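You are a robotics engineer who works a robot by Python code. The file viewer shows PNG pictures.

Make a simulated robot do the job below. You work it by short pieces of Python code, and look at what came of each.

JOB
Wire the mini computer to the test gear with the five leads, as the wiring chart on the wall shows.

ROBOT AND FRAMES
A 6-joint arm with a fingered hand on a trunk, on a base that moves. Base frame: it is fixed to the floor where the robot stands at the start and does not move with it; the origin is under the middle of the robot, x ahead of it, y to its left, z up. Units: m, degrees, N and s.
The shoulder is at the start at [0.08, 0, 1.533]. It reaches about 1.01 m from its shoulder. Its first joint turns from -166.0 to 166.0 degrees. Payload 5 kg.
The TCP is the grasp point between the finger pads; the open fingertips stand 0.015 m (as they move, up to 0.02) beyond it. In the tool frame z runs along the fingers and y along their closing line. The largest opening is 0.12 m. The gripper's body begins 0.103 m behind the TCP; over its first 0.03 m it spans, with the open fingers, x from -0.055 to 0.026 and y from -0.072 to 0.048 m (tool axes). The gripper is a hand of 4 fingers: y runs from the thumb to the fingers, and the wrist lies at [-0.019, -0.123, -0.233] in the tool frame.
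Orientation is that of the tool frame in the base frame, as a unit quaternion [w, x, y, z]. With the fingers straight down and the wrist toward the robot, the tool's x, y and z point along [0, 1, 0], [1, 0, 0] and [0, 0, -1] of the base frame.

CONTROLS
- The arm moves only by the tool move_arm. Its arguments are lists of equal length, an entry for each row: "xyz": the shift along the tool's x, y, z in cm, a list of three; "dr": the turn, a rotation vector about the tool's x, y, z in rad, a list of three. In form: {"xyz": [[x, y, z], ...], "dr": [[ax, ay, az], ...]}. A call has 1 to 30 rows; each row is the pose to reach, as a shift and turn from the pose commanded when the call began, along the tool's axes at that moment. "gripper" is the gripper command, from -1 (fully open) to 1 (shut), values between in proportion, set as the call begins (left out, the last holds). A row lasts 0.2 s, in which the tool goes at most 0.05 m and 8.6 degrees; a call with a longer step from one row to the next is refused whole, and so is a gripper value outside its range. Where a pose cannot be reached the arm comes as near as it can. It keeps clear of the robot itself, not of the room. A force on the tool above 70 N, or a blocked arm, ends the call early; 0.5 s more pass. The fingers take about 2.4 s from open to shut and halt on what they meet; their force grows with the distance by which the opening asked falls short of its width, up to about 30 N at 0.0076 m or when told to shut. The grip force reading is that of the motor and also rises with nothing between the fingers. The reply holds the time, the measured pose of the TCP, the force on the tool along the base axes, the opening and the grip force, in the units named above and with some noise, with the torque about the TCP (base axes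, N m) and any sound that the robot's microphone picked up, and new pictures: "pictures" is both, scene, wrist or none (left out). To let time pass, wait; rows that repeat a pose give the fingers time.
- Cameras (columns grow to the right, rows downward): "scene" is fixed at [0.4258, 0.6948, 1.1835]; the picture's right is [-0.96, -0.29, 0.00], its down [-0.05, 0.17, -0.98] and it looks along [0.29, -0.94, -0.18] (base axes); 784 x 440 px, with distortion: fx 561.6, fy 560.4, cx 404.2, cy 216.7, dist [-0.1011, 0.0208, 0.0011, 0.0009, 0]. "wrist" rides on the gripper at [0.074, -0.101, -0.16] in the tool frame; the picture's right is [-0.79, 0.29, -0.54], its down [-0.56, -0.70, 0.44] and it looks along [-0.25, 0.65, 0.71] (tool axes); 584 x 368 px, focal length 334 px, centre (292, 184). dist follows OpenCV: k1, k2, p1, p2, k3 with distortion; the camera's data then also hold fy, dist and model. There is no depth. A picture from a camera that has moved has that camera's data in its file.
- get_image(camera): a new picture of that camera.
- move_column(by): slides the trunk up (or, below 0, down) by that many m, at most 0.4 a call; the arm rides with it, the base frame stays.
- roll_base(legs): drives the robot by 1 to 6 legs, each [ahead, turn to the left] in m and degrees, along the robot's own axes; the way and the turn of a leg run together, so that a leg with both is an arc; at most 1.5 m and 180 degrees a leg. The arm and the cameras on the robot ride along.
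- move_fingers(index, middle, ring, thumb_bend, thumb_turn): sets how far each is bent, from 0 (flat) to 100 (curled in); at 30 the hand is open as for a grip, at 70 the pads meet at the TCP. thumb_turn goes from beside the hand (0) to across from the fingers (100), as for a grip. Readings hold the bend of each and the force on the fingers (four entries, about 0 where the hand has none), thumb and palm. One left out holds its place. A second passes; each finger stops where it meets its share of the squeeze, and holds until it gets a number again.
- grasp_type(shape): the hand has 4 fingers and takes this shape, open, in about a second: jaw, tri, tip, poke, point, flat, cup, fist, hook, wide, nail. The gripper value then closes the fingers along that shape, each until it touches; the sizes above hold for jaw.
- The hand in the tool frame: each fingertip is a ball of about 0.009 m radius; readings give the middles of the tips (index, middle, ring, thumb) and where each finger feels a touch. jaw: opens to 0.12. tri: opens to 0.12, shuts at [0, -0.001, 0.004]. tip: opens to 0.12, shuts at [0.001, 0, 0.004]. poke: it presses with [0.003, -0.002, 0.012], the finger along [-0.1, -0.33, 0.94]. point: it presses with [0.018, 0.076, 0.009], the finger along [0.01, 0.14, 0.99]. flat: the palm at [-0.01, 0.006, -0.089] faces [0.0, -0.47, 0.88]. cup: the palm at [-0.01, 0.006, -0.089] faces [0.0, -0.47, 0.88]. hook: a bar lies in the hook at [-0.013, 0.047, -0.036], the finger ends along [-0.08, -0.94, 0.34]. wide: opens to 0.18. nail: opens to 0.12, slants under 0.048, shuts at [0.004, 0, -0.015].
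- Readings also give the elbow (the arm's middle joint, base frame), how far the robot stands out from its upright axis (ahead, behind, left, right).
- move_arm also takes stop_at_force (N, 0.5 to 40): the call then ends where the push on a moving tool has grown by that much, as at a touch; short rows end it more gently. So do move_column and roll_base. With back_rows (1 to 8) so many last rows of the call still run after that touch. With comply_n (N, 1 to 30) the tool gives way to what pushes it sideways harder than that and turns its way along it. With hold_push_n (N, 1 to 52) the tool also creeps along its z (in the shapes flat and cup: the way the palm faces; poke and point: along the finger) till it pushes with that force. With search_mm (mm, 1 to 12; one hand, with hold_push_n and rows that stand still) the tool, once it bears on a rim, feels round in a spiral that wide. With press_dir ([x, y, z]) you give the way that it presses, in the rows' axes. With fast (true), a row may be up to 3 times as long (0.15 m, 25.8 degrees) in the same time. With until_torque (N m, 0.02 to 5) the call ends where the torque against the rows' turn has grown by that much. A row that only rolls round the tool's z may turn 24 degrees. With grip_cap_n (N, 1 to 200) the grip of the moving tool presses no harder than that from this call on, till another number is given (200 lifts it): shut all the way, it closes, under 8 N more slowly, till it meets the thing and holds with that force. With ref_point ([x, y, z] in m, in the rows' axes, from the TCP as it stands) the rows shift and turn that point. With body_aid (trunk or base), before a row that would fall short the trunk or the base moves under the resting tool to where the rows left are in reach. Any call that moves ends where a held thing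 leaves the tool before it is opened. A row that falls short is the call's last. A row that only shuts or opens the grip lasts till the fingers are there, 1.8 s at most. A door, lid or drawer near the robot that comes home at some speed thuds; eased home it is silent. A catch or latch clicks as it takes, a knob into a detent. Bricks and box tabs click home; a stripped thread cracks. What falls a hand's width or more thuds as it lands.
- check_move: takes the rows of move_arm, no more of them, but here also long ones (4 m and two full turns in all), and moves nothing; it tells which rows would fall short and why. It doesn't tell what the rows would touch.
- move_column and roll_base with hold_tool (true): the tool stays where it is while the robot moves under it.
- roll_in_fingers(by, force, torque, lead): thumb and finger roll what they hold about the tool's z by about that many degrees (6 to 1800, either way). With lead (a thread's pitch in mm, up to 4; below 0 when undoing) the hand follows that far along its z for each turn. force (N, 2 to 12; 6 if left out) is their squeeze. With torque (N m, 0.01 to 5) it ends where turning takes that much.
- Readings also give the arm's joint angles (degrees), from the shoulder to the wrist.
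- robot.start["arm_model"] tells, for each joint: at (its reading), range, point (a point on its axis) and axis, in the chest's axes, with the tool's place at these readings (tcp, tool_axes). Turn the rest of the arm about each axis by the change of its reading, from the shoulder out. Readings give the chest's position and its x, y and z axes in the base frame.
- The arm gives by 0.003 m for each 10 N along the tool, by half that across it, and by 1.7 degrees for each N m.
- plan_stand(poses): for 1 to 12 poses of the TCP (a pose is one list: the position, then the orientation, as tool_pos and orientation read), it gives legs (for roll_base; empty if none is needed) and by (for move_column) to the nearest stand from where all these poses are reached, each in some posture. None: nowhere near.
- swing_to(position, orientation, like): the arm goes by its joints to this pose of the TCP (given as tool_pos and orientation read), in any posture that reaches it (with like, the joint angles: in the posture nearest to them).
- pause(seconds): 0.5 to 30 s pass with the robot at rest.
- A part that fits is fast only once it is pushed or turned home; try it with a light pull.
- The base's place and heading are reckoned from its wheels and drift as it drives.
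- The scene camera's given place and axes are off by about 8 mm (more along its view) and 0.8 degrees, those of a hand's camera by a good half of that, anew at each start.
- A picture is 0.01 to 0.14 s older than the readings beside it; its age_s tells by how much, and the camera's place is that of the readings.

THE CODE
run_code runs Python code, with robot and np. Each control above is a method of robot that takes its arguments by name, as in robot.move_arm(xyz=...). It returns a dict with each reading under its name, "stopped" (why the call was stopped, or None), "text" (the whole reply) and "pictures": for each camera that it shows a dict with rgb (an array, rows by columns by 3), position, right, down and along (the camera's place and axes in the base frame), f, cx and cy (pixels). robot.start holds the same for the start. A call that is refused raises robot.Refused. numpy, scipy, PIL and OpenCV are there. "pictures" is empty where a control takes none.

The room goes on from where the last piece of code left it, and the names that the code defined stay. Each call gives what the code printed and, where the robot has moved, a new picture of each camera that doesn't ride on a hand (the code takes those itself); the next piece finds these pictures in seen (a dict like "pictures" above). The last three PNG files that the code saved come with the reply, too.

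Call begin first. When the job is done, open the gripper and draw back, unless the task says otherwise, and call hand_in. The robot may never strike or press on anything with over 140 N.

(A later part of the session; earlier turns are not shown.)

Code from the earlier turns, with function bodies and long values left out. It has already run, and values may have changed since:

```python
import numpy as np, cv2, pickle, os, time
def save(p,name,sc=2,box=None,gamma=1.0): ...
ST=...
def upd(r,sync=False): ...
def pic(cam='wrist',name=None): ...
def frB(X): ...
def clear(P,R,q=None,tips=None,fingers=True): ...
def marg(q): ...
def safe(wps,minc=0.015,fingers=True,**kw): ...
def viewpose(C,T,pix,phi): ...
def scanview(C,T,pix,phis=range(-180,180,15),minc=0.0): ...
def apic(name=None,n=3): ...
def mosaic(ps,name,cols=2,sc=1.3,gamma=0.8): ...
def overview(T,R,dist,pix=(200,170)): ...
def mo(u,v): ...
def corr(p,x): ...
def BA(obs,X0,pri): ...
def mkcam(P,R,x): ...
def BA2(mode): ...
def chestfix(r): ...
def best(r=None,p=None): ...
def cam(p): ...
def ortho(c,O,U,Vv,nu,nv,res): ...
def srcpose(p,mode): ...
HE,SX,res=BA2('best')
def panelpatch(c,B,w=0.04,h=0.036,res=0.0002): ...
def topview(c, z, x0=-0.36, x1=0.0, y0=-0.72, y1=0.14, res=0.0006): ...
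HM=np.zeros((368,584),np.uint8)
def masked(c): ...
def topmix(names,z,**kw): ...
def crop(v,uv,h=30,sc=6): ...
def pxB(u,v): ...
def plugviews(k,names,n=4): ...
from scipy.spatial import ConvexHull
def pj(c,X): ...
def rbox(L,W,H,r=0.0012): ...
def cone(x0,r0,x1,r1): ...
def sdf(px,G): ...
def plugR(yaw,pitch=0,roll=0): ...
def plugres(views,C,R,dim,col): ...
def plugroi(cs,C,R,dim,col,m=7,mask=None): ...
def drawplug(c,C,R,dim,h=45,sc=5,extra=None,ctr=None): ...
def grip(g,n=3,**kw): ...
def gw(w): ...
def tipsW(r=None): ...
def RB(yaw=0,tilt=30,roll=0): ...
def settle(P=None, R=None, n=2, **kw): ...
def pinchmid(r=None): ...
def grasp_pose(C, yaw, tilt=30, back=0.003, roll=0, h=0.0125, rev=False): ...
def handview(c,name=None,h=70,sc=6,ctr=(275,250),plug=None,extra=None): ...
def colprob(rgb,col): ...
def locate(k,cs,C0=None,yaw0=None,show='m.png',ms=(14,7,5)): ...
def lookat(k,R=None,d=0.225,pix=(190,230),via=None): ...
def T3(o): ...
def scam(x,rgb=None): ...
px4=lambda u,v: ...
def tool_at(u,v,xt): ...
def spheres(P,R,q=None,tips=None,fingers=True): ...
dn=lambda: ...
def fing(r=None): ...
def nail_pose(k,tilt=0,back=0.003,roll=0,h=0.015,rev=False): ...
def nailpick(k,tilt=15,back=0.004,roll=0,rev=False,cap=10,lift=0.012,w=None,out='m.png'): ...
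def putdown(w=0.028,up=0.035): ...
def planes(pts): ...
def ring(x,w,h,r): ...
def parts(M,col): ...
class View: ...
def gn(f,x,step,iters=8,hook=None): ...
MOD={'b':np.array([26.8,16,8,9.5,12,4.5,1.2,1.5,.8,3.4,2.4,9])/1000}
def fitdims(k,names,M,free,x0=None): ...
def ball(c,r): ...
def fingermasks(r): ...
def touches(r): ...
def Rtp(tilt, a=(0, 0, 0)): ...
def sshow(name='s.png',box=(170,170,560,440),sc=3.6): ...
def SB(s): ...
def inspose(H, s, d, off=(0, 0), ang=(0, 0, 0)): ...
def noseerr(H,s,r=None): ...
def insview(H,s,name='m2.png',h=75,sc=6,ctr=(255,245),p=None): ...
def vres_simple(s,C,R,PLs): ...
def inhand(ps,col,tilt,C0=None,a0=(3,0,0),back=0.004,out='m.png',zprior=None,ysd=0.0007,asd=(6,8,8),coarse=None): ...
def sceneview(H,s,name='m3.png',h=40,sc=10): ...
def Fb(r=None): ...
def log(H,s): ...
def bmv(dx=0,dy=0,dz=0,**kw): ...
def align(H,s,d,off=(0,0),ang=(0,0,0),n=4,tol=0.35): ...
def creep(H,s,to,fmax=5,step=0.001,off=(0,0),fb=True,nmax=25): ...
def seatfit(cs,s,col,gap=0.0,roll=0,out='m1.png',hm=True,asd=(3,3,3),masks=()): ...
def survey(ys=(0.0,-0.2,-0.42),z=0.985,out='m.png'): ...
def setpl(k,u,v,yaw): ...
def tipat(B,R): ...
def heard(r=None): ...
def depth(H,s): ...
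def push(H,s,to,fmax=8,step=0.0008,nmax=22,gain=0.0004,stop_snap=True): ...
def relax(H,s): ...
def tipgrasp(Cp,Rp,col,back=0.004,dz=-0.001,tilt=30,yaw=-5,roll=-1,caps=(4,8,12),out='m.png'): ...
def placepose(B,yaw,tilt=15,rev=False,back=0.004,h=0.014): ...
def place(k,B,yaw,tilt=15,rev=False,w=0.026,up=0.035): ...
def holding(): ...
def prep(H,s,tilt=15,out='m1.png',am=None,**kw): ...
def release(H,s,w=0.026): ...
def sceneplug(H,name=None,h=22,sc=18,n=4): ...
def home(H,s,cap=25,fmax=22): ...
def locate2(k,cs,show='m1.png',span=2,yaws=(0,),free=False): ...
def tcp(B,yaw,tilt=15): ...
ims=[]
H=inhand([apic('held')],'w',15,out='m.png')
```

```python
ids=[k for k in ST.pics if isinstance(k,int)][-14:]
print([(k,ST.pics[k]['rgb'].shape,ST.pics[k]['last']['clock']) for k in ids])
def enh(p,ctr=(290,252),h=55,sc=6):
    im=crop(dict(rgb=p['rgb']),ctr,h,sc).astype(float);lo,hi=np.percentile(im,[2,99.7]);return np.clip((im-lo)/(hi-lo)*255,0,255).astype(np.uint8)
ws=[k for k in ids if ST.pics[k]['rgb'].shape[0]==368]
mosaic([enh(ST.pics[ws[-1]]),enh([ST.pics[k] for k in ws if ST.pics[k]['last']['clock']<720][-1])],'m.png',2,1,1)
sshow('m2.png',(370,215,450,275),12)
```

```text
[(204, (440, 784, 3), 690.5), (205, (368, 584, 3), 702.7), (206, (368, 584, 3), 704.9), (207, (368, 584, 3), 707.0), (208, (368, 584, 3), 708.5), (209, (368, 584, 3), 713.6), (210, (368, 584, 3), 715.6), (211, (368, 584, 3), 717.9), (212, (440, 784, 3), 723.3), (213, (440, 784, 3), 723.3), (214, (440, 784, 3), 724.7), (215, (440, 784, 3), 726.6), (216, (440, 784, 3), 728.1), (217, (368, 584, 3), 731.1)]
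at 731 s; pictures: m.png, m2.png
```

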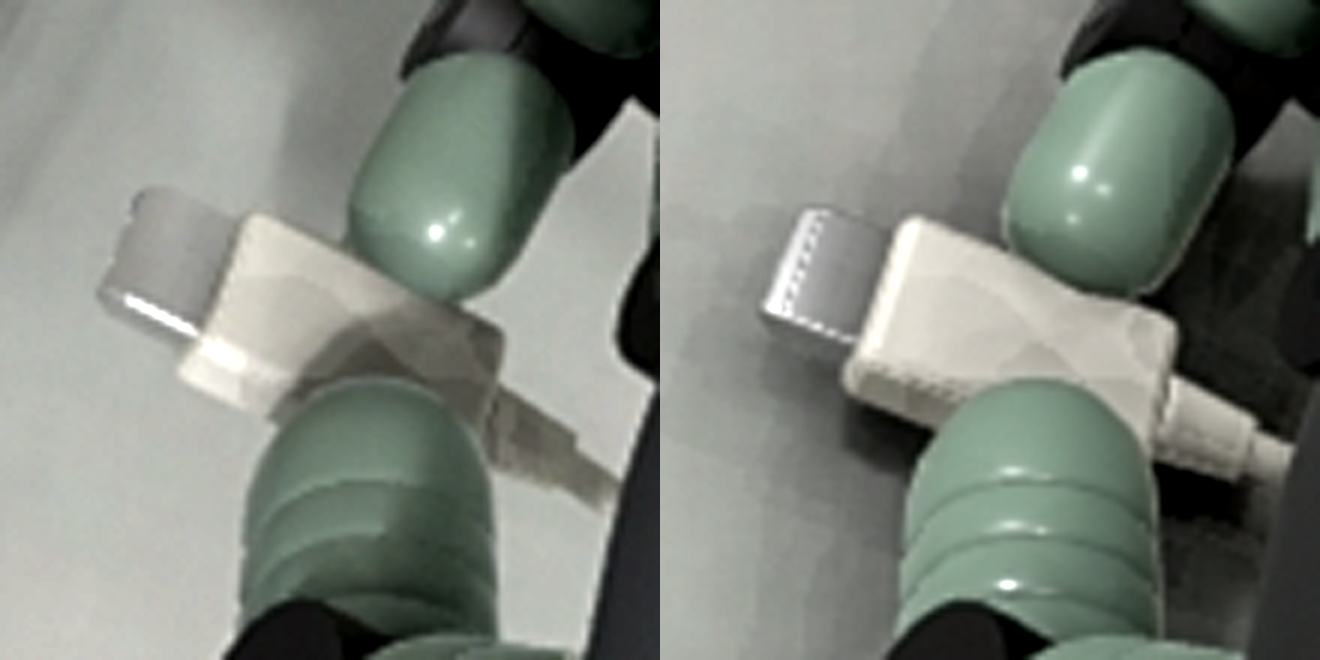

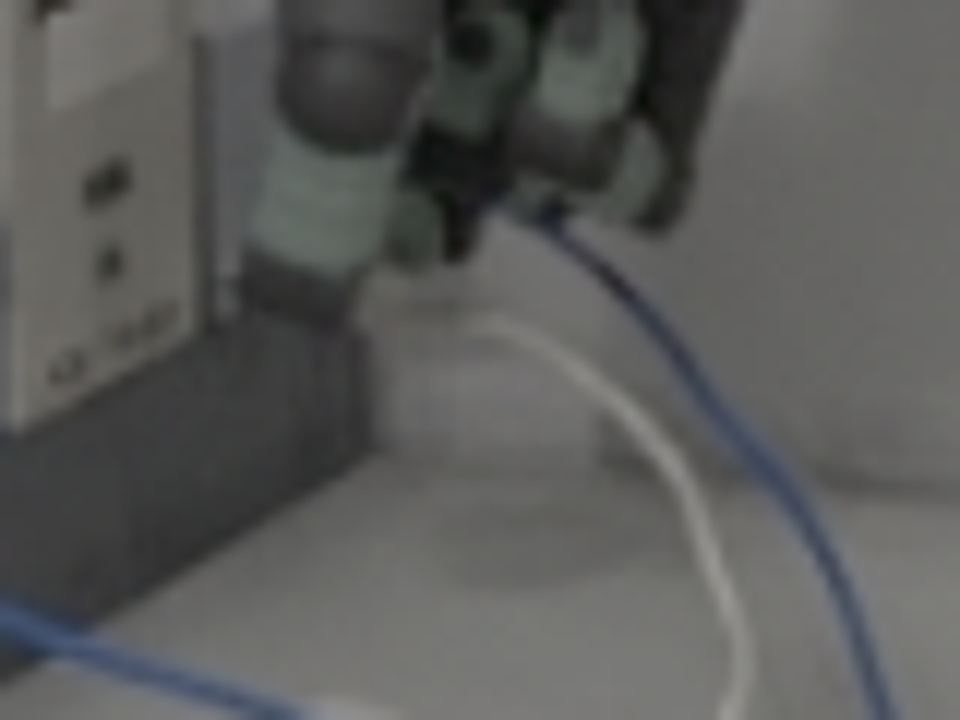

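```python
src='''
from scipy.ndimage import map_coordinates
from scipy.optimize import minimize
def hullpts(px,sp=1.0):
    h=px[ConvexHull(px).vertices];h2=np.roll(h,-1,0);L=np.linalg.norm(h2-h,axis=1);cs=np.r_[0,np.cumsum(L)]
    t=np.arange(0,cs[-1],sp);i=np.clip(np.searchsorted(cs,t,side='right')-1,0,len(h)-1);d=(h2-h)/np.maximum(L,1e-9)[:,None]
    return h[i]+d[i]*(t-cs[i])[:,None],np.c_[d[i,1],-d[i,0]]
def silpts(c,C,R,M,col,masks,hm=False):
    PX=[pj(c,C+p@R.T) for p in parts(M,col)];out=[]
    for k,px in enumerate(PX):
        p,n=hullpts(px);ok=np.ones(len(p),bool)
        if k>0: ok&=sdf(PX[0],p)>1.0
        if k==0: ok&=sdf(PX[2],p)>0.5
        if k==0: ok&=sdf(PX[1],p)>0.5
        if k==2:
            e=pj(c,C+R@[-M[0]/2-0.007,0,0])[0];a=e-pj(c,C)[0];a/=np.linalg.norm(a);ok&=((p-e)@a<0)&(np.abs(n@a)<0.5)
        for m in masks: ok&=sdf(m,p)>0.5
        if hm: ok&=HM[np.clip(p[:,1].astype(int),0,367),np.clip(p[:,0].astype(int),0,583)]==0
        out.append((p[ok],n[ok],np.full(ok.sum(),k)))
    return [np.concatenate(a) for a in zip(*out)]
def edgeimg(rgb):
    a=np.log(cv2.GaussianBlur(rgb.astype(np.float32),(0,0),0.5)+8);l=a.mean(2)
    return np.stack([l,2.5*(a[...,0]-a[...,2]),2.5*(a[...,0]-a[...,1])])
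def edgefit(views,pose,x,step,pri,M,col,rad=(4,3,2,1.5,1.5),sig=0.5):
    # views: (cam, masks(px hulls), hm)
    x=np.array(x,float);step=np.array(step);E=[edgeimg(v[0]['rgb']) for v in views]
    for r in rad:
        T=[]
        for (c,mk,hm),e in zip(views,E):
            p,n,k=silpts(c,*pose(x),M,col,mk,hm);s=np.arange(-r-.75,r+.76,.25);Q=p[:,None]+s[None,:,None]*n[:,None]
            v=np.stack([map_coordinates(ch,[Q[...,1],Q[...,0]],order=1) for ch in e]);g=v[...,6:]-v[...,:-6];s=s[3:-3]
            g=np.stack([cv2.GaussianBlur(a,(1,5),1.2) for a in g]);g=np.sqrt((g**2).sum(0))
            j=(g*np.exp(-s**2/(2*(r*1.0)**2))).argmax(1);gm=g[np.arange(len(j)),j]
            w=np.minimum(gm/0.08,1)*(j>0)*(j<len(s)-1);T.append((c,p+n*s[j][:,None],k,w))
        def f(x):
            C,R=pose(x);o=[]
            for c,q,k,w in T:
                PX=[pj(c,C+p@R.T) for p in parts(M,col)];d=np.choose(k,[sdf(px,q) for px in PX]);d=d/sig
                o.append(w*np.sign(d)*np.sqrt(np.log1p(d*d))/2.0/len(T)**.5)
            return np.r_[np.concatenate(o),pri(x)]
        x,sd,rr=gn(f,x,step,5)
    return x,sd,rr,T
def edgeshow(c,C,R,M,col,T=None,h=48,sc=6):
    uv=pj(c,C+R@[0.002,0,0])[0];o=np.array([int(uv[0])-h,int(uv[1])-h]);im=crop(c,uv,h,sc).astype(float);lo,hi=np.percentile(im,[2,99.7]);im=np.clip((im-lo)/(hi-lo)*255,0,255).astype(np.uint8);im2=im.copy()
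    for p,cl in zip(parts(M,col),((0,255,0),(255,0,255),(0,255,255))):
        px=(pj(c,C+p@R.T)-o+.5)*sc-.5;cv2.polylines(im2,[(px[ConvexHull(px).vertices]*16).astype(np.int32)],True,cl,1,cv2.LINE_AA,4)
    if T is not None:
        for q,w in zip((T[1]-o+.5)*sc-.5,T[3]):
            if w>0.3: cv2.circle(im2,tuple(int(a) for a in q.round()),1,(255,0,0),-1)
    return np.hstack([im,im2])
def inhandE(ps,col,tilt,C0,a0,zprior=None,ysd=0.0007,zsd=0.002,asd=(6,8,8),am=(0,0,0),out='m.png',rad=(4,3,2,1.5,1.5)):
    r=ps[-1]['last'];t=np.array(r['fingertips']);M=MOD[col];mid=(t[0]+t[3])/2;mid[1]+=0.0002
    zp=(0.0078-M[2]/2)*(r['shape']=='nail') if zprior is None else zprior
    cs=[dict(mkcam(np.zeros(3),np.eye(3),HE),rgb=p['rgb']) for p in ps];mk=[pj(cs[0],m) for m in fingermasks(r)]
    def pri(x):
        R=Rtp(tilt,x[3:]);e=R.T@(mid-x[:3])
        return np.r_[(Rtp(tilt,[x[3],x[4],0]).T@(mid-x[:3]))[1]/ysd,(e[2]-zp)/zsd,(x[3:]-np.array(am))/np.array(asd)]
    x,sd,rr,T=edgefit([(c,mk,False) for c in cs],lambda x:(x[:3],Rtp(tilt,x[3:])),np.r_[C0,a0],[.00025]*3+[.7]*3,pri,M,col,rad)
    R=Rtp(tilt,x[3:]);nose=x[:3]+R@[M[0]/2+M[3],0,0]
    print('edge C',(x[:3]*1000).round(1),'ypr',x[3:].round(1),'sd',(sd*[1e3,1e3,1e3,1,1,1]).round(1),'nose',(nose*1000).round(1),'pinch in plug',(R.T@(mid-x[:3])*1000).round(1),'res',round(rr,3))
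    if out: mosaic([edgeshow(c,x[:3],R,M,col,t) for c,t in zip(cs,T)],out,1,1,1)
    return dict(C=x[:3],a=x[3:],R=R,nose=nose,tilt=tilt,col=col)
'''
open('lib21.py','w').write(src);exec(src)
H0=inhand([ST.pics[211]],'w',15,out=None)
H1=inhandE([ST.pics[211]],'w',15,H0['C'],H0['a'],out='m.png')
H2=inhandE([ST.pics[217]],'w',15,H1['C'],H1['a']+[0,8,0],out='m1.png')
H3=inhand([ST.pics[217]],'w',15,H2['C'],H2['a'],out='m2.png')
```

```text
inhand C [  7.3  -3.9 -11.3] ypr [ 3.   0.  -0.7] sd [0.1 0.1 0.2 0.3 0.5 0.7] nose [29.1 -5.1 -5.5] pinch in plug [-4.7 -1.3  3.1] res 4.49
edge C [  6.9  -3.6 -10.8] ypr [ 3.7  0.3 -2. ] sd [0.3 0.5 0.8 1.6 2.7 5.4] nose [28.7 -5.1 -5.1] pinch in plug [-4.4 -1.   3.7] res 0.258
edge C [ 7.4 -3.  -9.1] ypr [0.6 4.6 0.5] sd [0.3 0.5 0.9 1.5 2.5 4.6] nose [29.6 -3.2 -5. ] pinch in plug [-4.4 -0.4  5.6] res 0.289
inhand C [ 7.2 -2.8 -9. ] ypr [ 0.8  4.4 -0.8] sd [0.2 0.2 0.3 0.4 0.7 0.8] nose [29.4 -3.1 -4.8] pinch in plug [-4.2 -0.3  5.8] res 4.48
at 731 s; pictures: m.png, m1.png, m2.png
```

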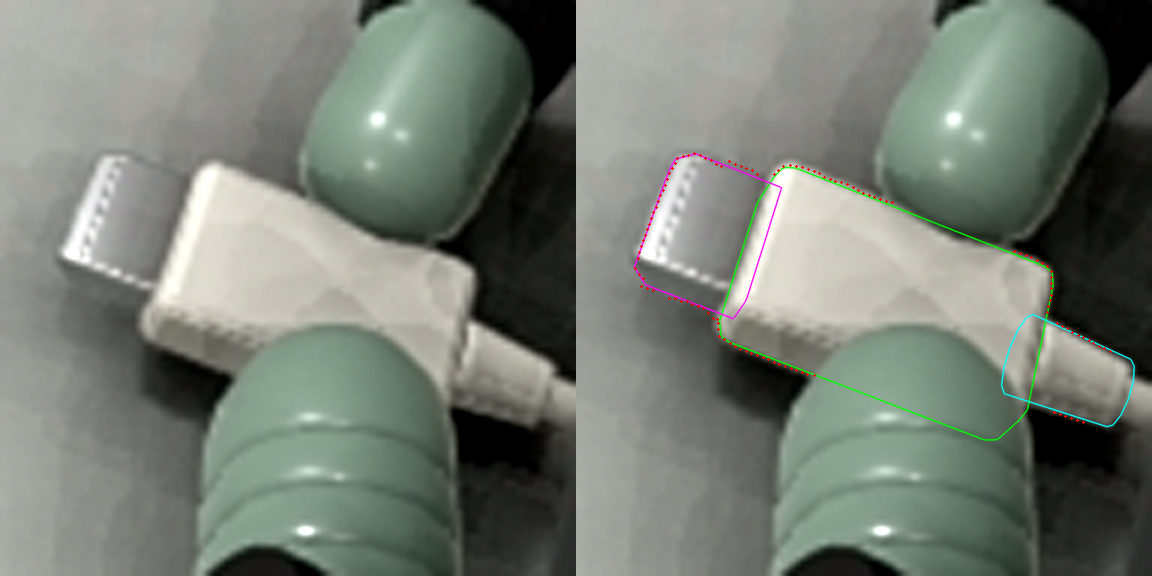

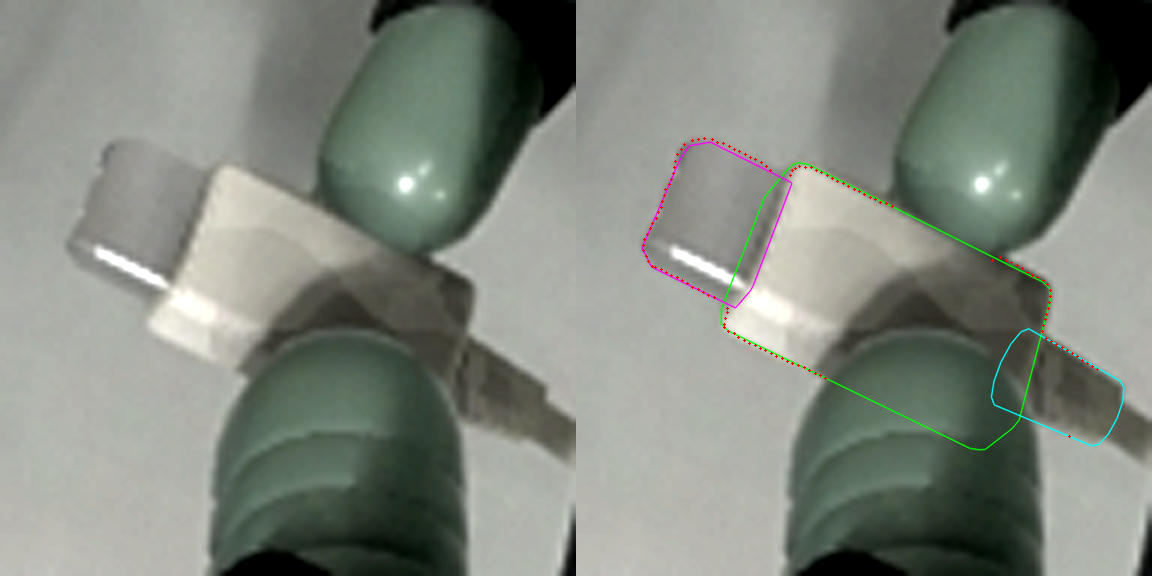

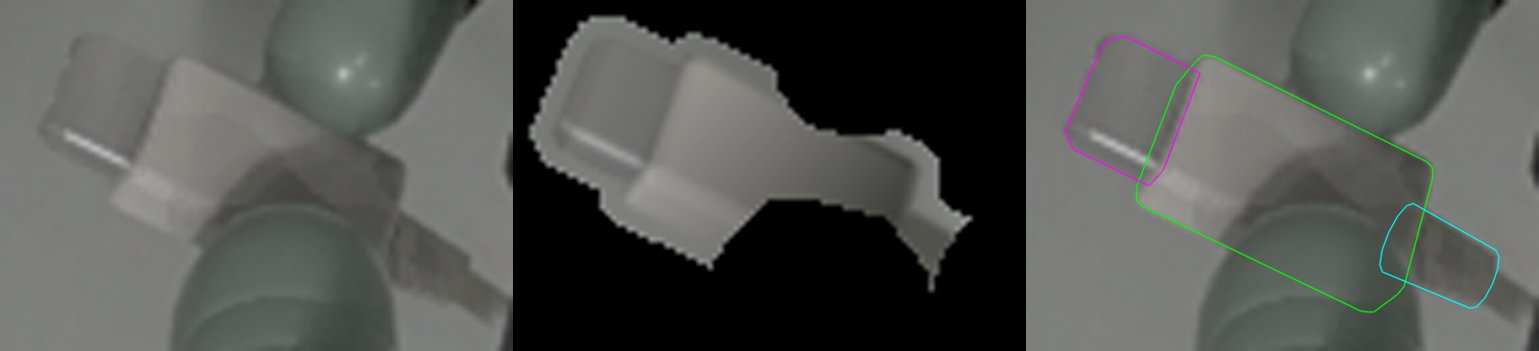

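```python
src='''
def pivotfit(ps,H0,pin,psd=0.0004,asd=(1.5,15,3),a0=None,out='m.png',rad=(3,2,1.5,1.5)):
    # pin: tool point about which the plug may have turned
    col=H0['col'];tilt=H0['tilt'];r=ps[-1]['last'];M=MOD[col];e0=H0['R'].T@(pin-H0['C'])
    cs=[dict(mkcam(np.zeros(3),np.eye(3),HE),rgb=p['rgb']) for p in ps];mk=[pj(cs[0],m) for m in fingermasks(r)]
    pri=lambda x:np.r_[(Rtp(tilt,x[3:]).T@(pin-x[:3])-e0)/psd,(x[3:]-H0['a'])/np.array(asd)]
    a0=H0['a'] if a0 is None else np.array(a0,float)
    x,sd,rr,T=edgefit([(c,mk,False) for c in cs],lambda x:(x[:3],Rtp(tilt,x[3:])),np.r_[pin-Rtp(tilt,a0)@e0,a0],[.00025]*3+[.7]*3,pri,M,col,rad)
    R=Rtp(tilt,x[3:]);nose=x[:3]+R@[M[0]/2+M[3],0,0]
    print('pivot C',(x[:3]*1000).round(1),'ypr',x[3:].round(1),'sd',(sd*[1e3,1e3,1e3,1,1,1]).round(1),'nose',(nose*1000).round(1),'dpin',((R.T@(pin-x[:3])-e0)*1000).round(1),'res',round(rr,3))
    if out: mosaic([edgeshow(c,x[:3],R,M,col,t) for c,t in zip(cs,T)],out,1,1,1)
    return dict(C=x[:3],a=x[3:],R=R,nose=nose,tilt=tilt,col=col)
'''
open('lib22.py','w').write(src);exec(src)
pin=np.array([0.0035,-0.002,-0.0128])
Ha=pivotfit([ST.pics[217]],H0,pin,a0=H0['a']+[0,8,0])
Hb=pivotfit([ST.pics[217]],H1,pin,a0=H1['a']+[0,8,0],out='m1.png')
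```

```text
pivot C [  8.1  -4.3 -11.3] ypr [ 2.4  8.  -0.3] sd [0.2 0.2 0.4 1.  1.6 2.6] nose [30.6 -5.2 -8.6] dpin [-0.7 -0.3  0.4] res 0.324
pivot C [  7.9  -3.9 -10.8] ypr [ 2.7  8.4 -1.4] sd [0.2 0.2 0.4 1.  1.6 2.6] nose [30.4 -5.  -8.3] dpin [-0.8 -0.3  0.4] res 0.345
at 731 s; pictures: m.png, m1.png
```

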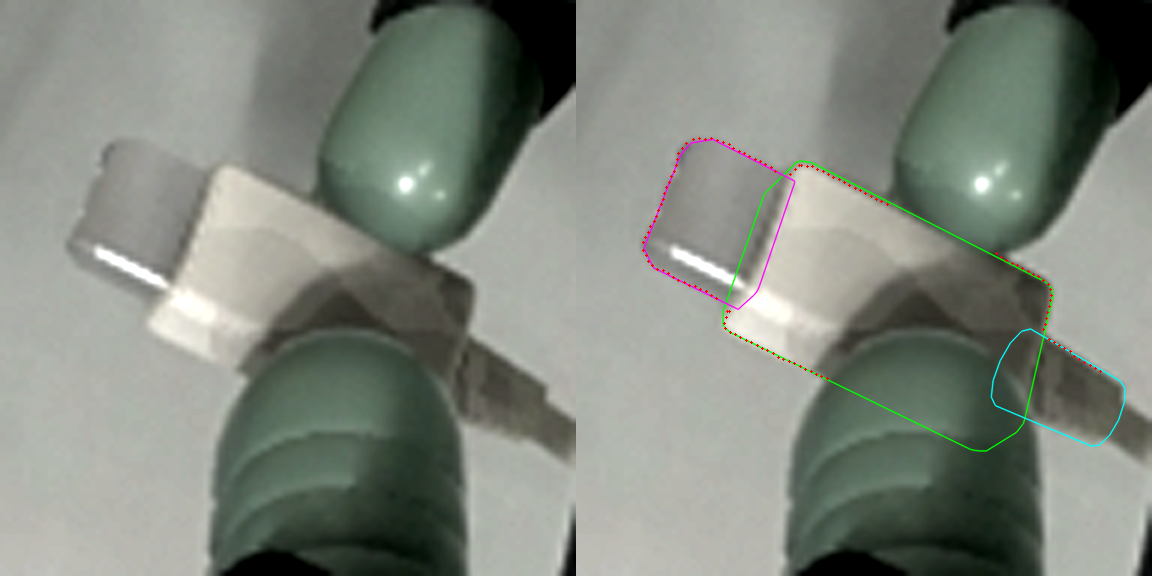

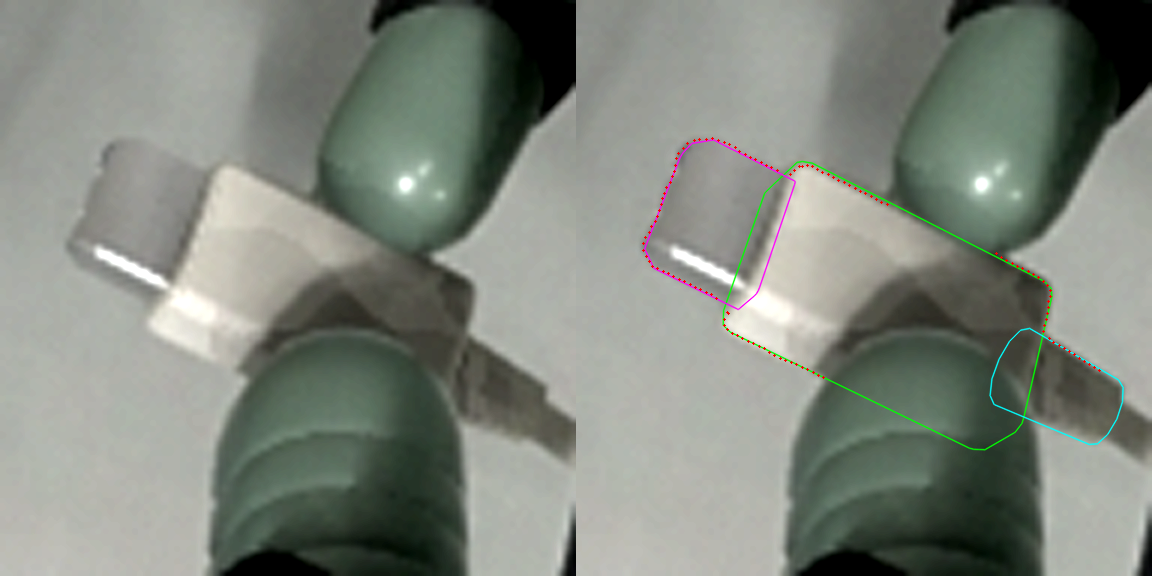

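```python
def mixH(Hs,w):
    C=np.average([h['C'] for h in Hs],0,w);a=np.average([h['a'] for h in Hs],0,w);R=Rtp(Hs[0]['tilt'],a);M=MOD[Hs[0]['col']]
    return dict(C=C,a=a,R=R,nose=C+R@[M[0]/2+M[3],0,0],tilt=Hs[0]['tilt'],col=Hs[0]['col'])
H=mixH([Ha,Hb,H3],[.4,.35,.25]);print(H['a'],H['nose'])
P,R=inspose(H,'prn',-0.015);print('end clear',clear(*inspose(H,'prn',0.005)))
safe([(P,R)],step=0.01,hold=2,minc=0.004,quiet=True,stop_at_force=5);fing()
p=apic('held')
Ha=pivotfit([p],H0,pin,a0=H['a'])
Hf=inhandE([p],'w',15,H['C'],H['a'],out=None)
_=insview(H,'prn',p=p)
```

```text
[ 2.1249  7.2739 -0.8407] [ 0.0302 -0.0046 -0.0075]
end clear (0.0084, 'thb', 'prn')
sim: clear (0.0283, 'thb', 'prn') margin 38.6 err 0.0 q [ 19.  34.   0.  58. -34. -76.  80.]
  tips [0.0054, 0.0128, -0.0139] [0.0032, -0.0183, -0.0166] ff [4.5, 0.0, 0.0, 0.0, 4.4, 0.0] w 0.0091 ['touch: [[0.0035, 0.0063, -0.0102], -, -, [0.0032, -0.0105, -0.0127]]'] 
pivot C [  8.1  -4.3 -11.3] ypr [ 2.5  8.  -0.8] sd [0.2 0.2 0.4 1.  1.6 2.5] nose [30.5 -5.3 -8.6] dpin [-0.7 -0.4  0.5] res 0.351
edge C [ 7.4 -3.1 -9.3] ypr [ 1.3  5.7 -2.6] sd [0.3 0.5 0.8 1.5 2.5 5. ] nose [29.7 -3.6 -5.6] pinch in plug [-4.1 -0.7  5.4] res 0.315
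at 732 s; pictures: scene, m.png, m2.png
```

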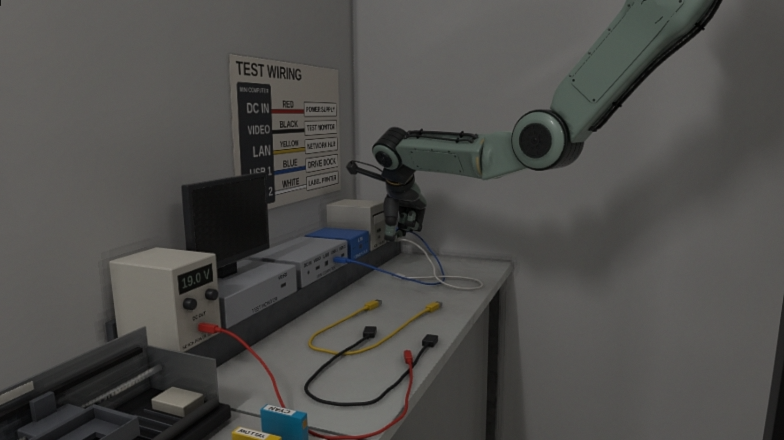

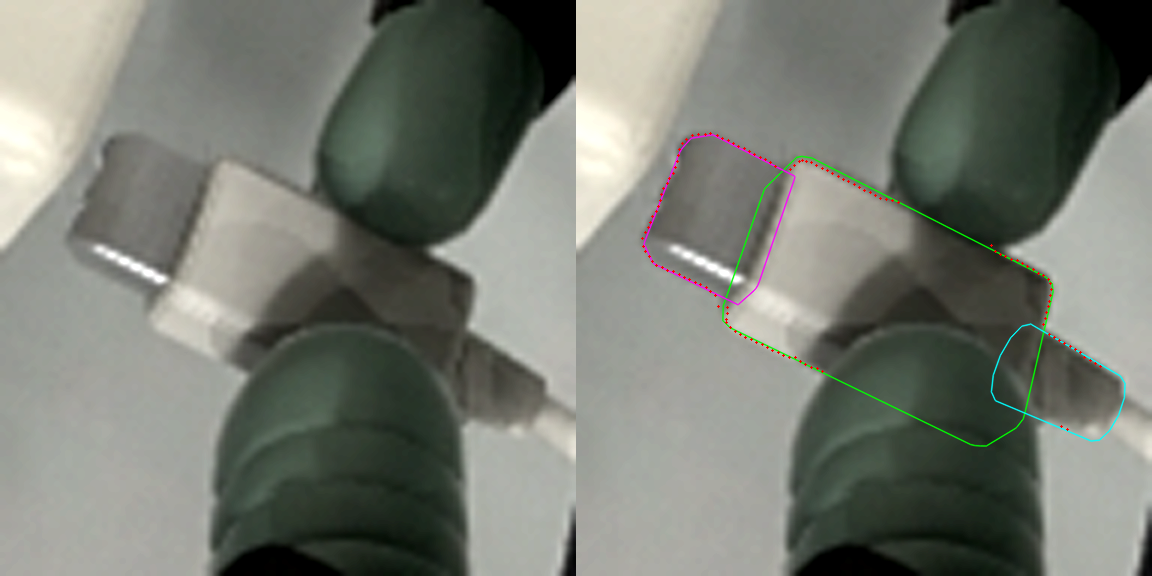

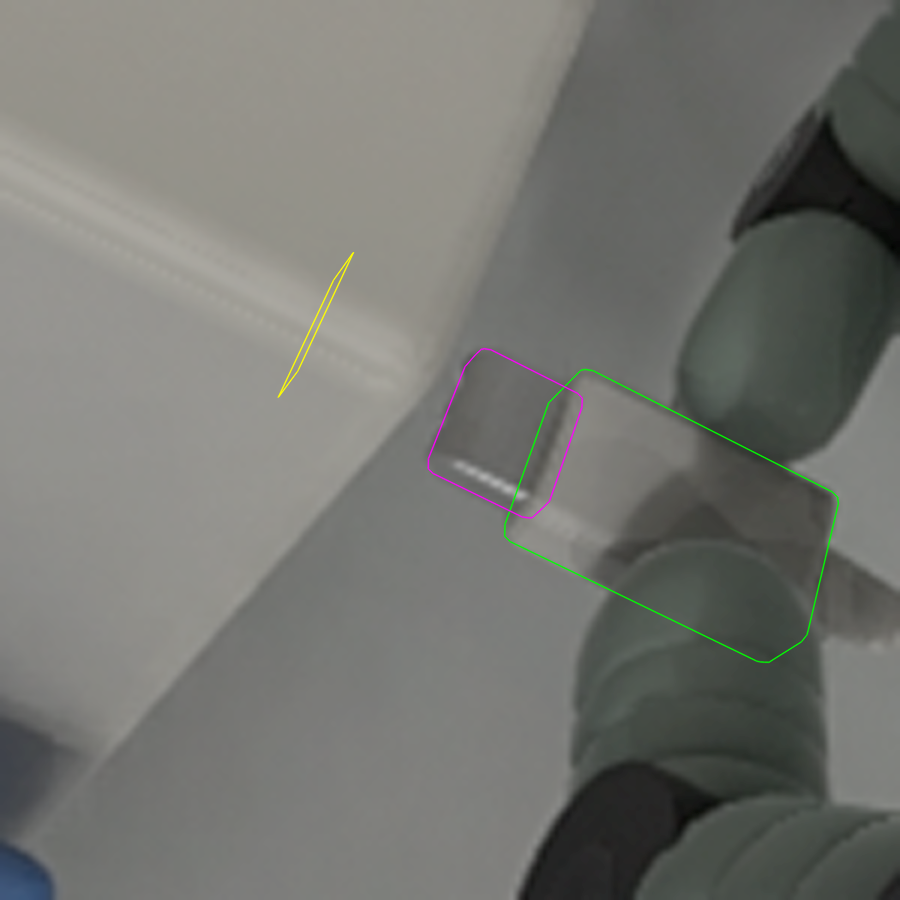

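```python
OFF=(-0.0007,0.0002)
align(H,'prn',-0.003,off=OFF,ang=(0,1.5,0))
creep(H,'prn',0.0025,fmax=1.8,off=OFF)
p=apic('held');_=insview(H,'prn',p=p)
```

```text
nose [-3.4 -0.7 -0.2] ang [0.3 1.  0.1] F [ 0.   0.  -0.2] ff 4.5 4.3 tips [  5.4  12.8 -13.9   3.2 -18.3 -16.6]  
nose [-2.9 -0.8  0.1] ang [0.3 1.  0.1] F [-0.1  0.2 -0.2] ff 4.5 4.4 tips [  5.4  12.8 -13.9   3.2 -18.3 -16.6]  
nose [-1.7 -0.4 -1. ] ang [0.3 1.  0.1] F [ 0.1  0.1 -0. ] ff 4.5 4.2 tips [  5.4  12.8 -13.9   3.2 -18.3 -16.6]  
nose [ 0.2 -0.9 -0. ] ang [0.3 1.  0.1] F [-0.3  0.3 -0.4] ff 4.4 4.3 tips [  5.4  12.8 -13.9   3.2 -18.3 -16.6]  
nose [ 1.1 -1.1  0.6] ang [0.3 1.1 0.1] F [-0.3  0.3 -0.1] ff 4.5 4.4 tips [  5.4  12.8 -13.9   3.2 -18.3 -16.6]  
nose [ 2.1 -0.2  0.2] ang [0.4 1.  0.1] F [-0.4 -0.1  0.1] ff 4.1 3.9 tips [  5.4  12.8 -13.9   3.2 -18.3 -16.6]  
nose [ 3.1 -0.7  0.7] ang [0.3 1.1 0.1] F [-0.4 -0.1 -0. ] ff 4.3 3.6 tips [  5.4  12.8 -13.9   3.  -16.3 -17.1]
at 742 s; pictures: scene, m2.png
```

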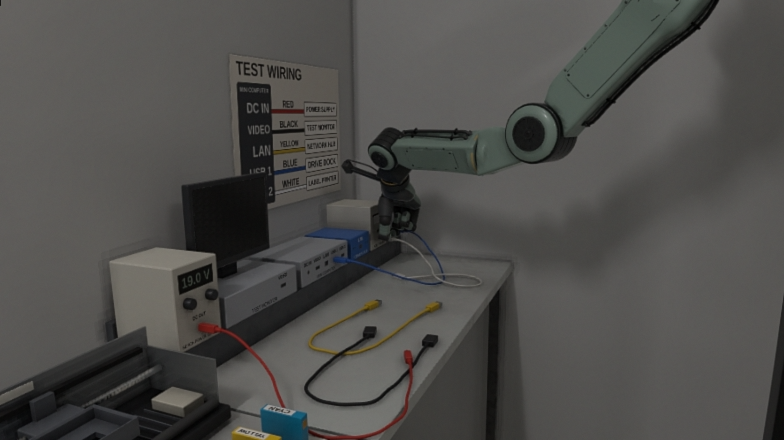

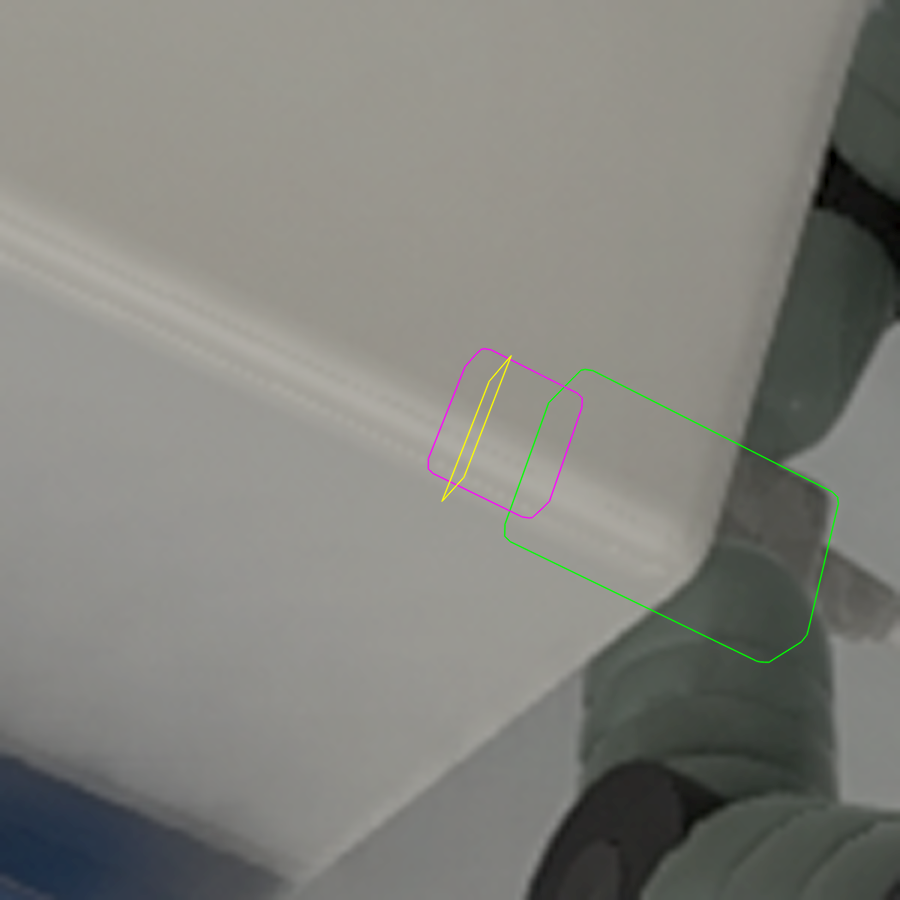

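```python
p0=p
bmv(0.001,hold=4);log(H,'prn');fing()
p=apic('held')
mosaic([enh(p0,(305,262),40,7),enh(p,(305,262),40,7)],'m.png',2,1,1)
sshow('m2.png',(360,210,440,270),12)
```

```text
nose [ 4.  -0.5  1.4] ang [0.4 1.1 0.1] F [-1.8  0.4  0.1] ff 4.9 4.9 tips [  5.4  12.8 -13.9   2.7 -17.1 -17.2]  
  tips [0.0054, 0.0128, -0.0139] [0.0027, -0.0171, -0.0172] ff [4.9, 0.1, 0.0, 0.0, 4.9, 0.0] w 0.0088 ['touch: [[0.0015, 0.0059, -0.0105], -, -, [0.0024, -0.0106, -0.0132]]']
at 743 s; pictures: scene, m.png, m2.png
```

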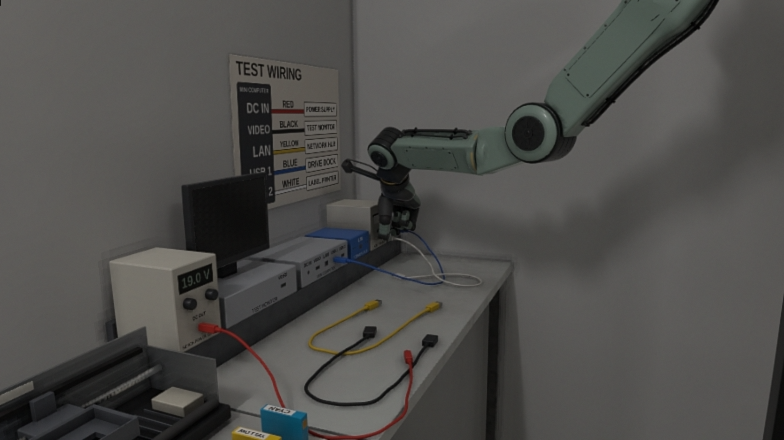

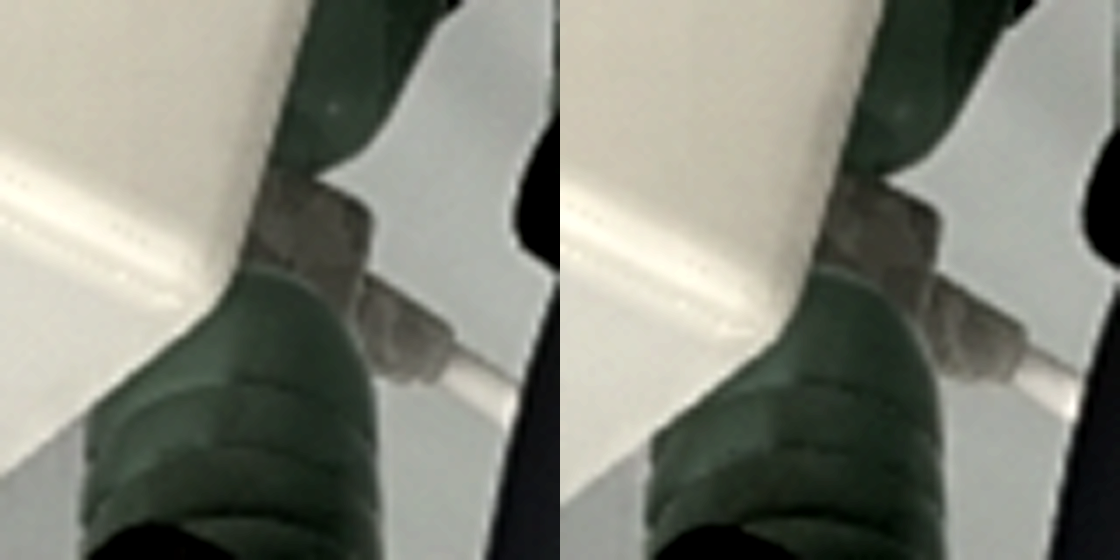

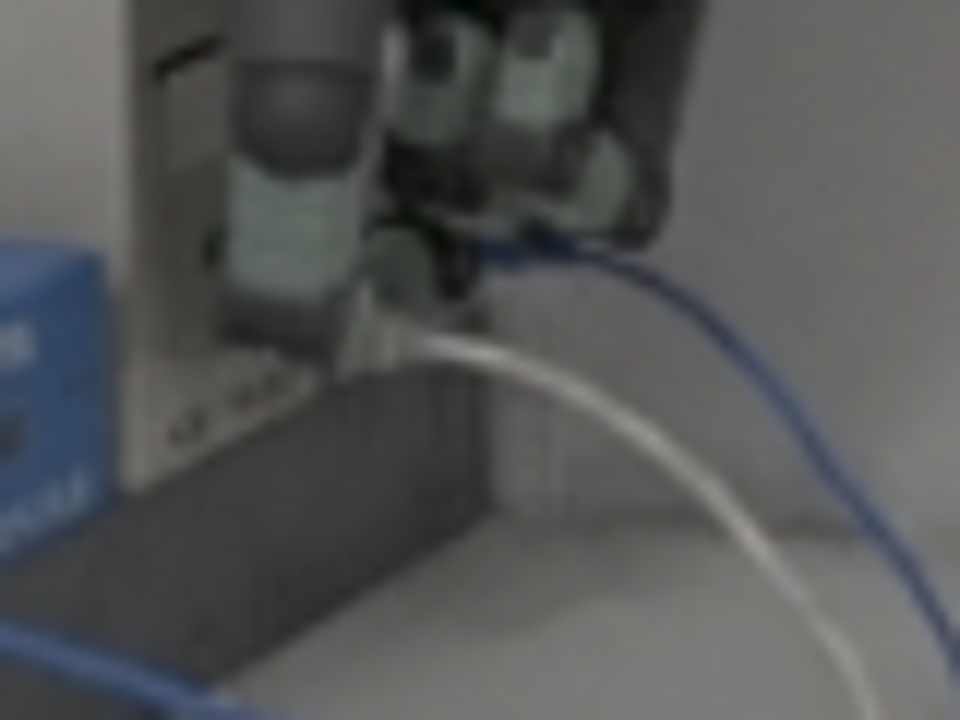

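```python
grip(1,3,grip_cap_n=15)
push(H,'prn',0.0075,fmax=8,step=0.0007)
p=apic('held');mosaic([enh(p0,(305,262),40,7),enh(p,(305,262),40,7)],'m.png',2,1,1)
```

```text
d 3.0 nose [ 3.5 -0.8  1.4] ang [0.4 1.  0. ] F [-2.6  0.1  0.1] ff 12.4 12.9 tips [  6.6  13.3 -14.5   3.  -17.1 -16.7]  
d 3.4 nose [ 4.1 -0.9  1.4] ang [0.2 1.1 0.1] F [-3.9  0.2  0.6] ff 12.5 12.8 tips [  6.6  13.3 -14.5   3.  -17.1 -16.7]  
d 3.8 nose [ 4.6 -0.9  0.7] ang [0.3 1.  0.1] F [-5.   0.5  0. ] ff 12.1 13.1 tips [  6.6  13.3 -14.5   3.  -17.1 -16.7]  
d 4.3 nose [ 5.  -0.8  0.9] ang [0.4 1.1 0.1] F [-4.5  1.1  0.5] ff 12.7 14.4 tips [  4.9  13.3 -14.2   3.  -17.1 -16.7]  
d 4.7 nose [5.7 0.  0.6] ang [0.4 1.1 0.1] F [-6.1  1.3  0.2] ff 12.4 14.4 tips [  4.9  13.3 -14.2   3.  -17.1 -16.7]  
d 4.6 nose [ 5.6 -0.3  0.7] ang [0.3 1.  0.1] F [-6.1  1.1  0.4] ff 12.7 13.6 tips [  4.9  13.3 -14.2   3.  -17.1 -16.7]  
d 6.0 nose [7.2 0.1 1.3] ang [0.4 1.1 0.1] F [-7.2  0.4  0.3] ff 12.2 13.3 tips [  4.9  13.3 -14.2   3.  -17.1 -16.7]  
d 7.1 nose [8.4 0.1 1. ] ang [0.3 1.1 0.1] F [-7.7  0.6  0.7] ff 12.1 13.8 tips [  4.9  13.3 -14.2   3.  -17.1 -16.7]  
d 6.5 nose [ 8.  -0.9  1. ] ang [0.3 1.1 0.1] F [-8.8  1.2  0.5] ff 12.0 13.9 tips [  4.9  13.3 -14.2   3.  -17.1 -16.7]
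at 753 s; pictures: scene, m.png
```

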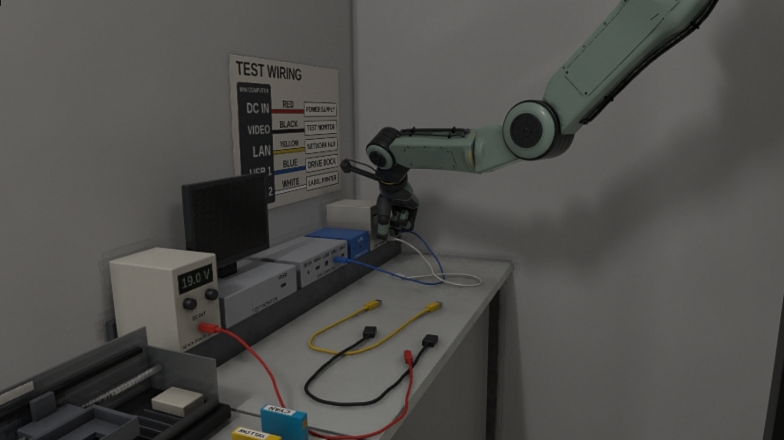

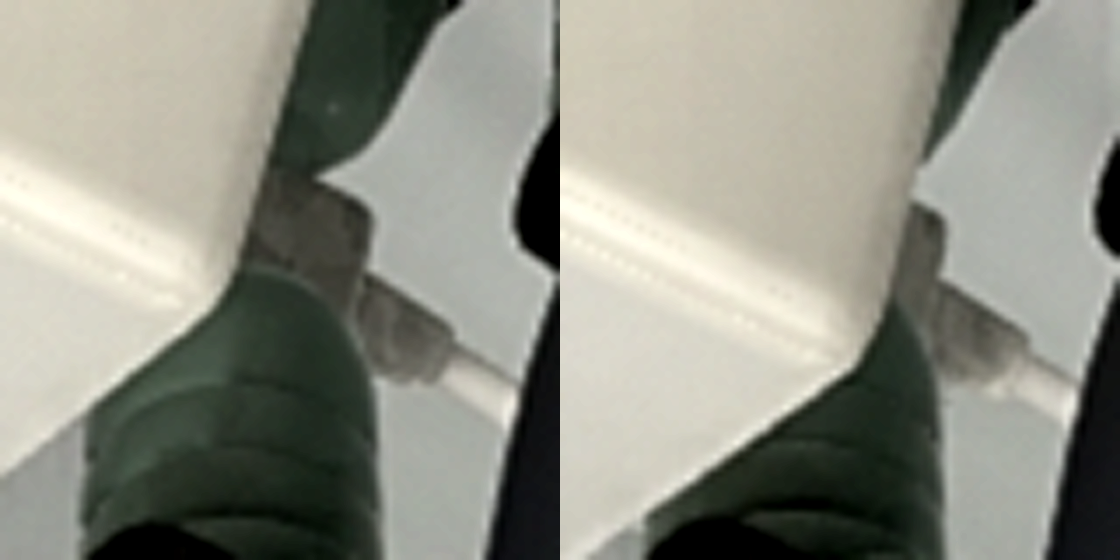

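```python
release(H,'prn',0.026)
Pv,Rv_=frB((-0.08,-0.572,0.93)),RB(15,42)
safe([(frB((-0.11,-0.54,0.96)),RB(8,30))],quiet=True,minc=0.01)
upd(robot.grasp_type(shape='tip'));grip(gw(0.026),8,grip_cap_n=200);fing()
safe([(Pv,Rv_)],quiet=True,minc=0.01,hold=2)
c1=cam(apic());save(c1['rgb'],'m2.png',1.5)
Cp,Rp=seatfit([c1],'prn','w',gap=0.003)
```

```text
nose [5.6 1.1 2.1] ang [0.2 1.4 0.1] F [-0.1  1.3  1.5] ff 6.5 8.1 tips [  4.4  11.5 -14.3   5.2 -18.2 -15.7]  
nose [4.9 0.9 0.9] ang [0.1 1.3 0.1] F [0.  0.  0.1] ff 0.0 0.1 tips [  4.2  23.3 -14.1   3.4 -23.3 -15.8]  
sim: clear (0.0603, 'dip', 'prn') margin 34.4 err 0.0 q [ 27.  11.   0. 101. -18. -69.  67.]
  tips [0.0006, 0.021, 0.0055] [-0.0005, -0.0232, 0.004] ff [0.0, 0.0, 0.0, 0.0, 0.1, 0.1] w 0.023 [] 
sim: clear (0.0607, 'mcpR', 'side') margin 50.8 err 0.0 q [ 34.  11.   0.  90.  -1. -48.  57.]
seat prn front [-5.6  0.7  0.4] ypr [-1.8  5.1  1.6]
at 767 s; pictures: scene, m2.png, m1.png
```

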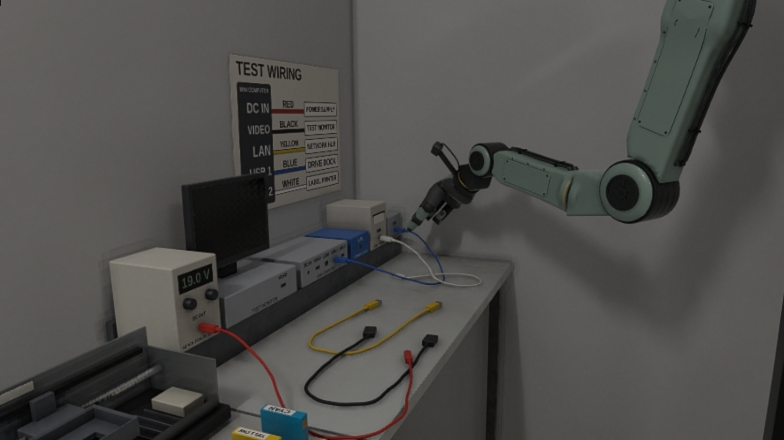

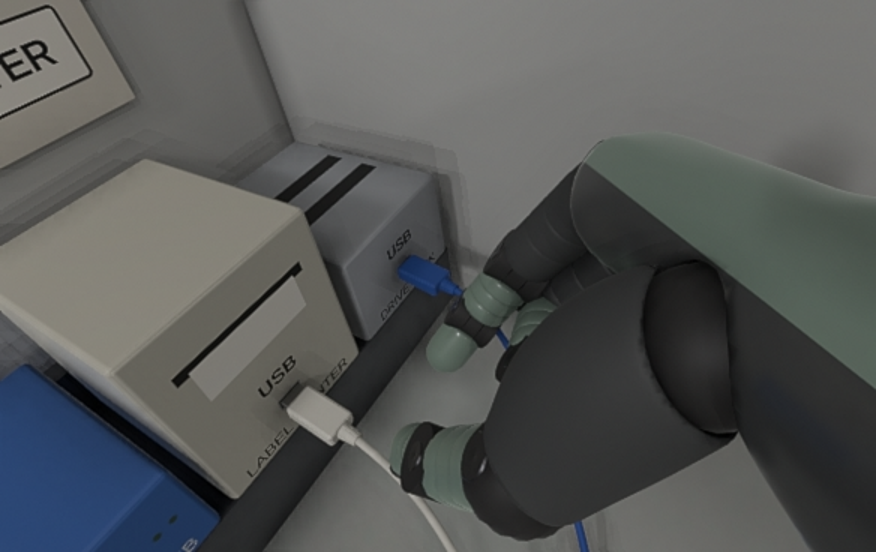

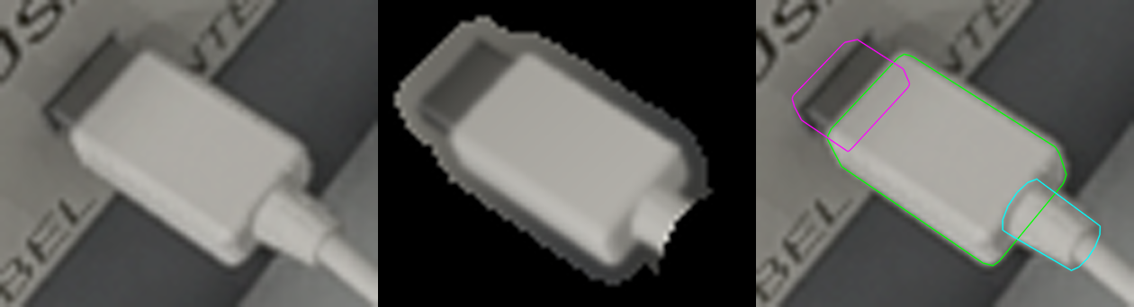

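```python
safe([(frB((-0.07,-0.585,0.925)),RB(-5,35))],quiet=True,minc=0.01,hold=2)
c2=cam(apic())
Cp,Rp=seatfit([c1,c2],'prn','w',gap=0.0056,x0=[-.0056,.0007,.0004,-1.8,5,1],psd=0.0008,asd=(4,6,3))
```

```text
sim: clear (0.0563, 'thumb', 'prn') margin 54.2 err 0.0 q [ 25.  17.   0.  84. -29. -61.  88.]
seat prn front [-6.4  0.6  1.9] ypr [-2.3  4.8  1.7]
at 769 s; pictures: scene, m1.png
```

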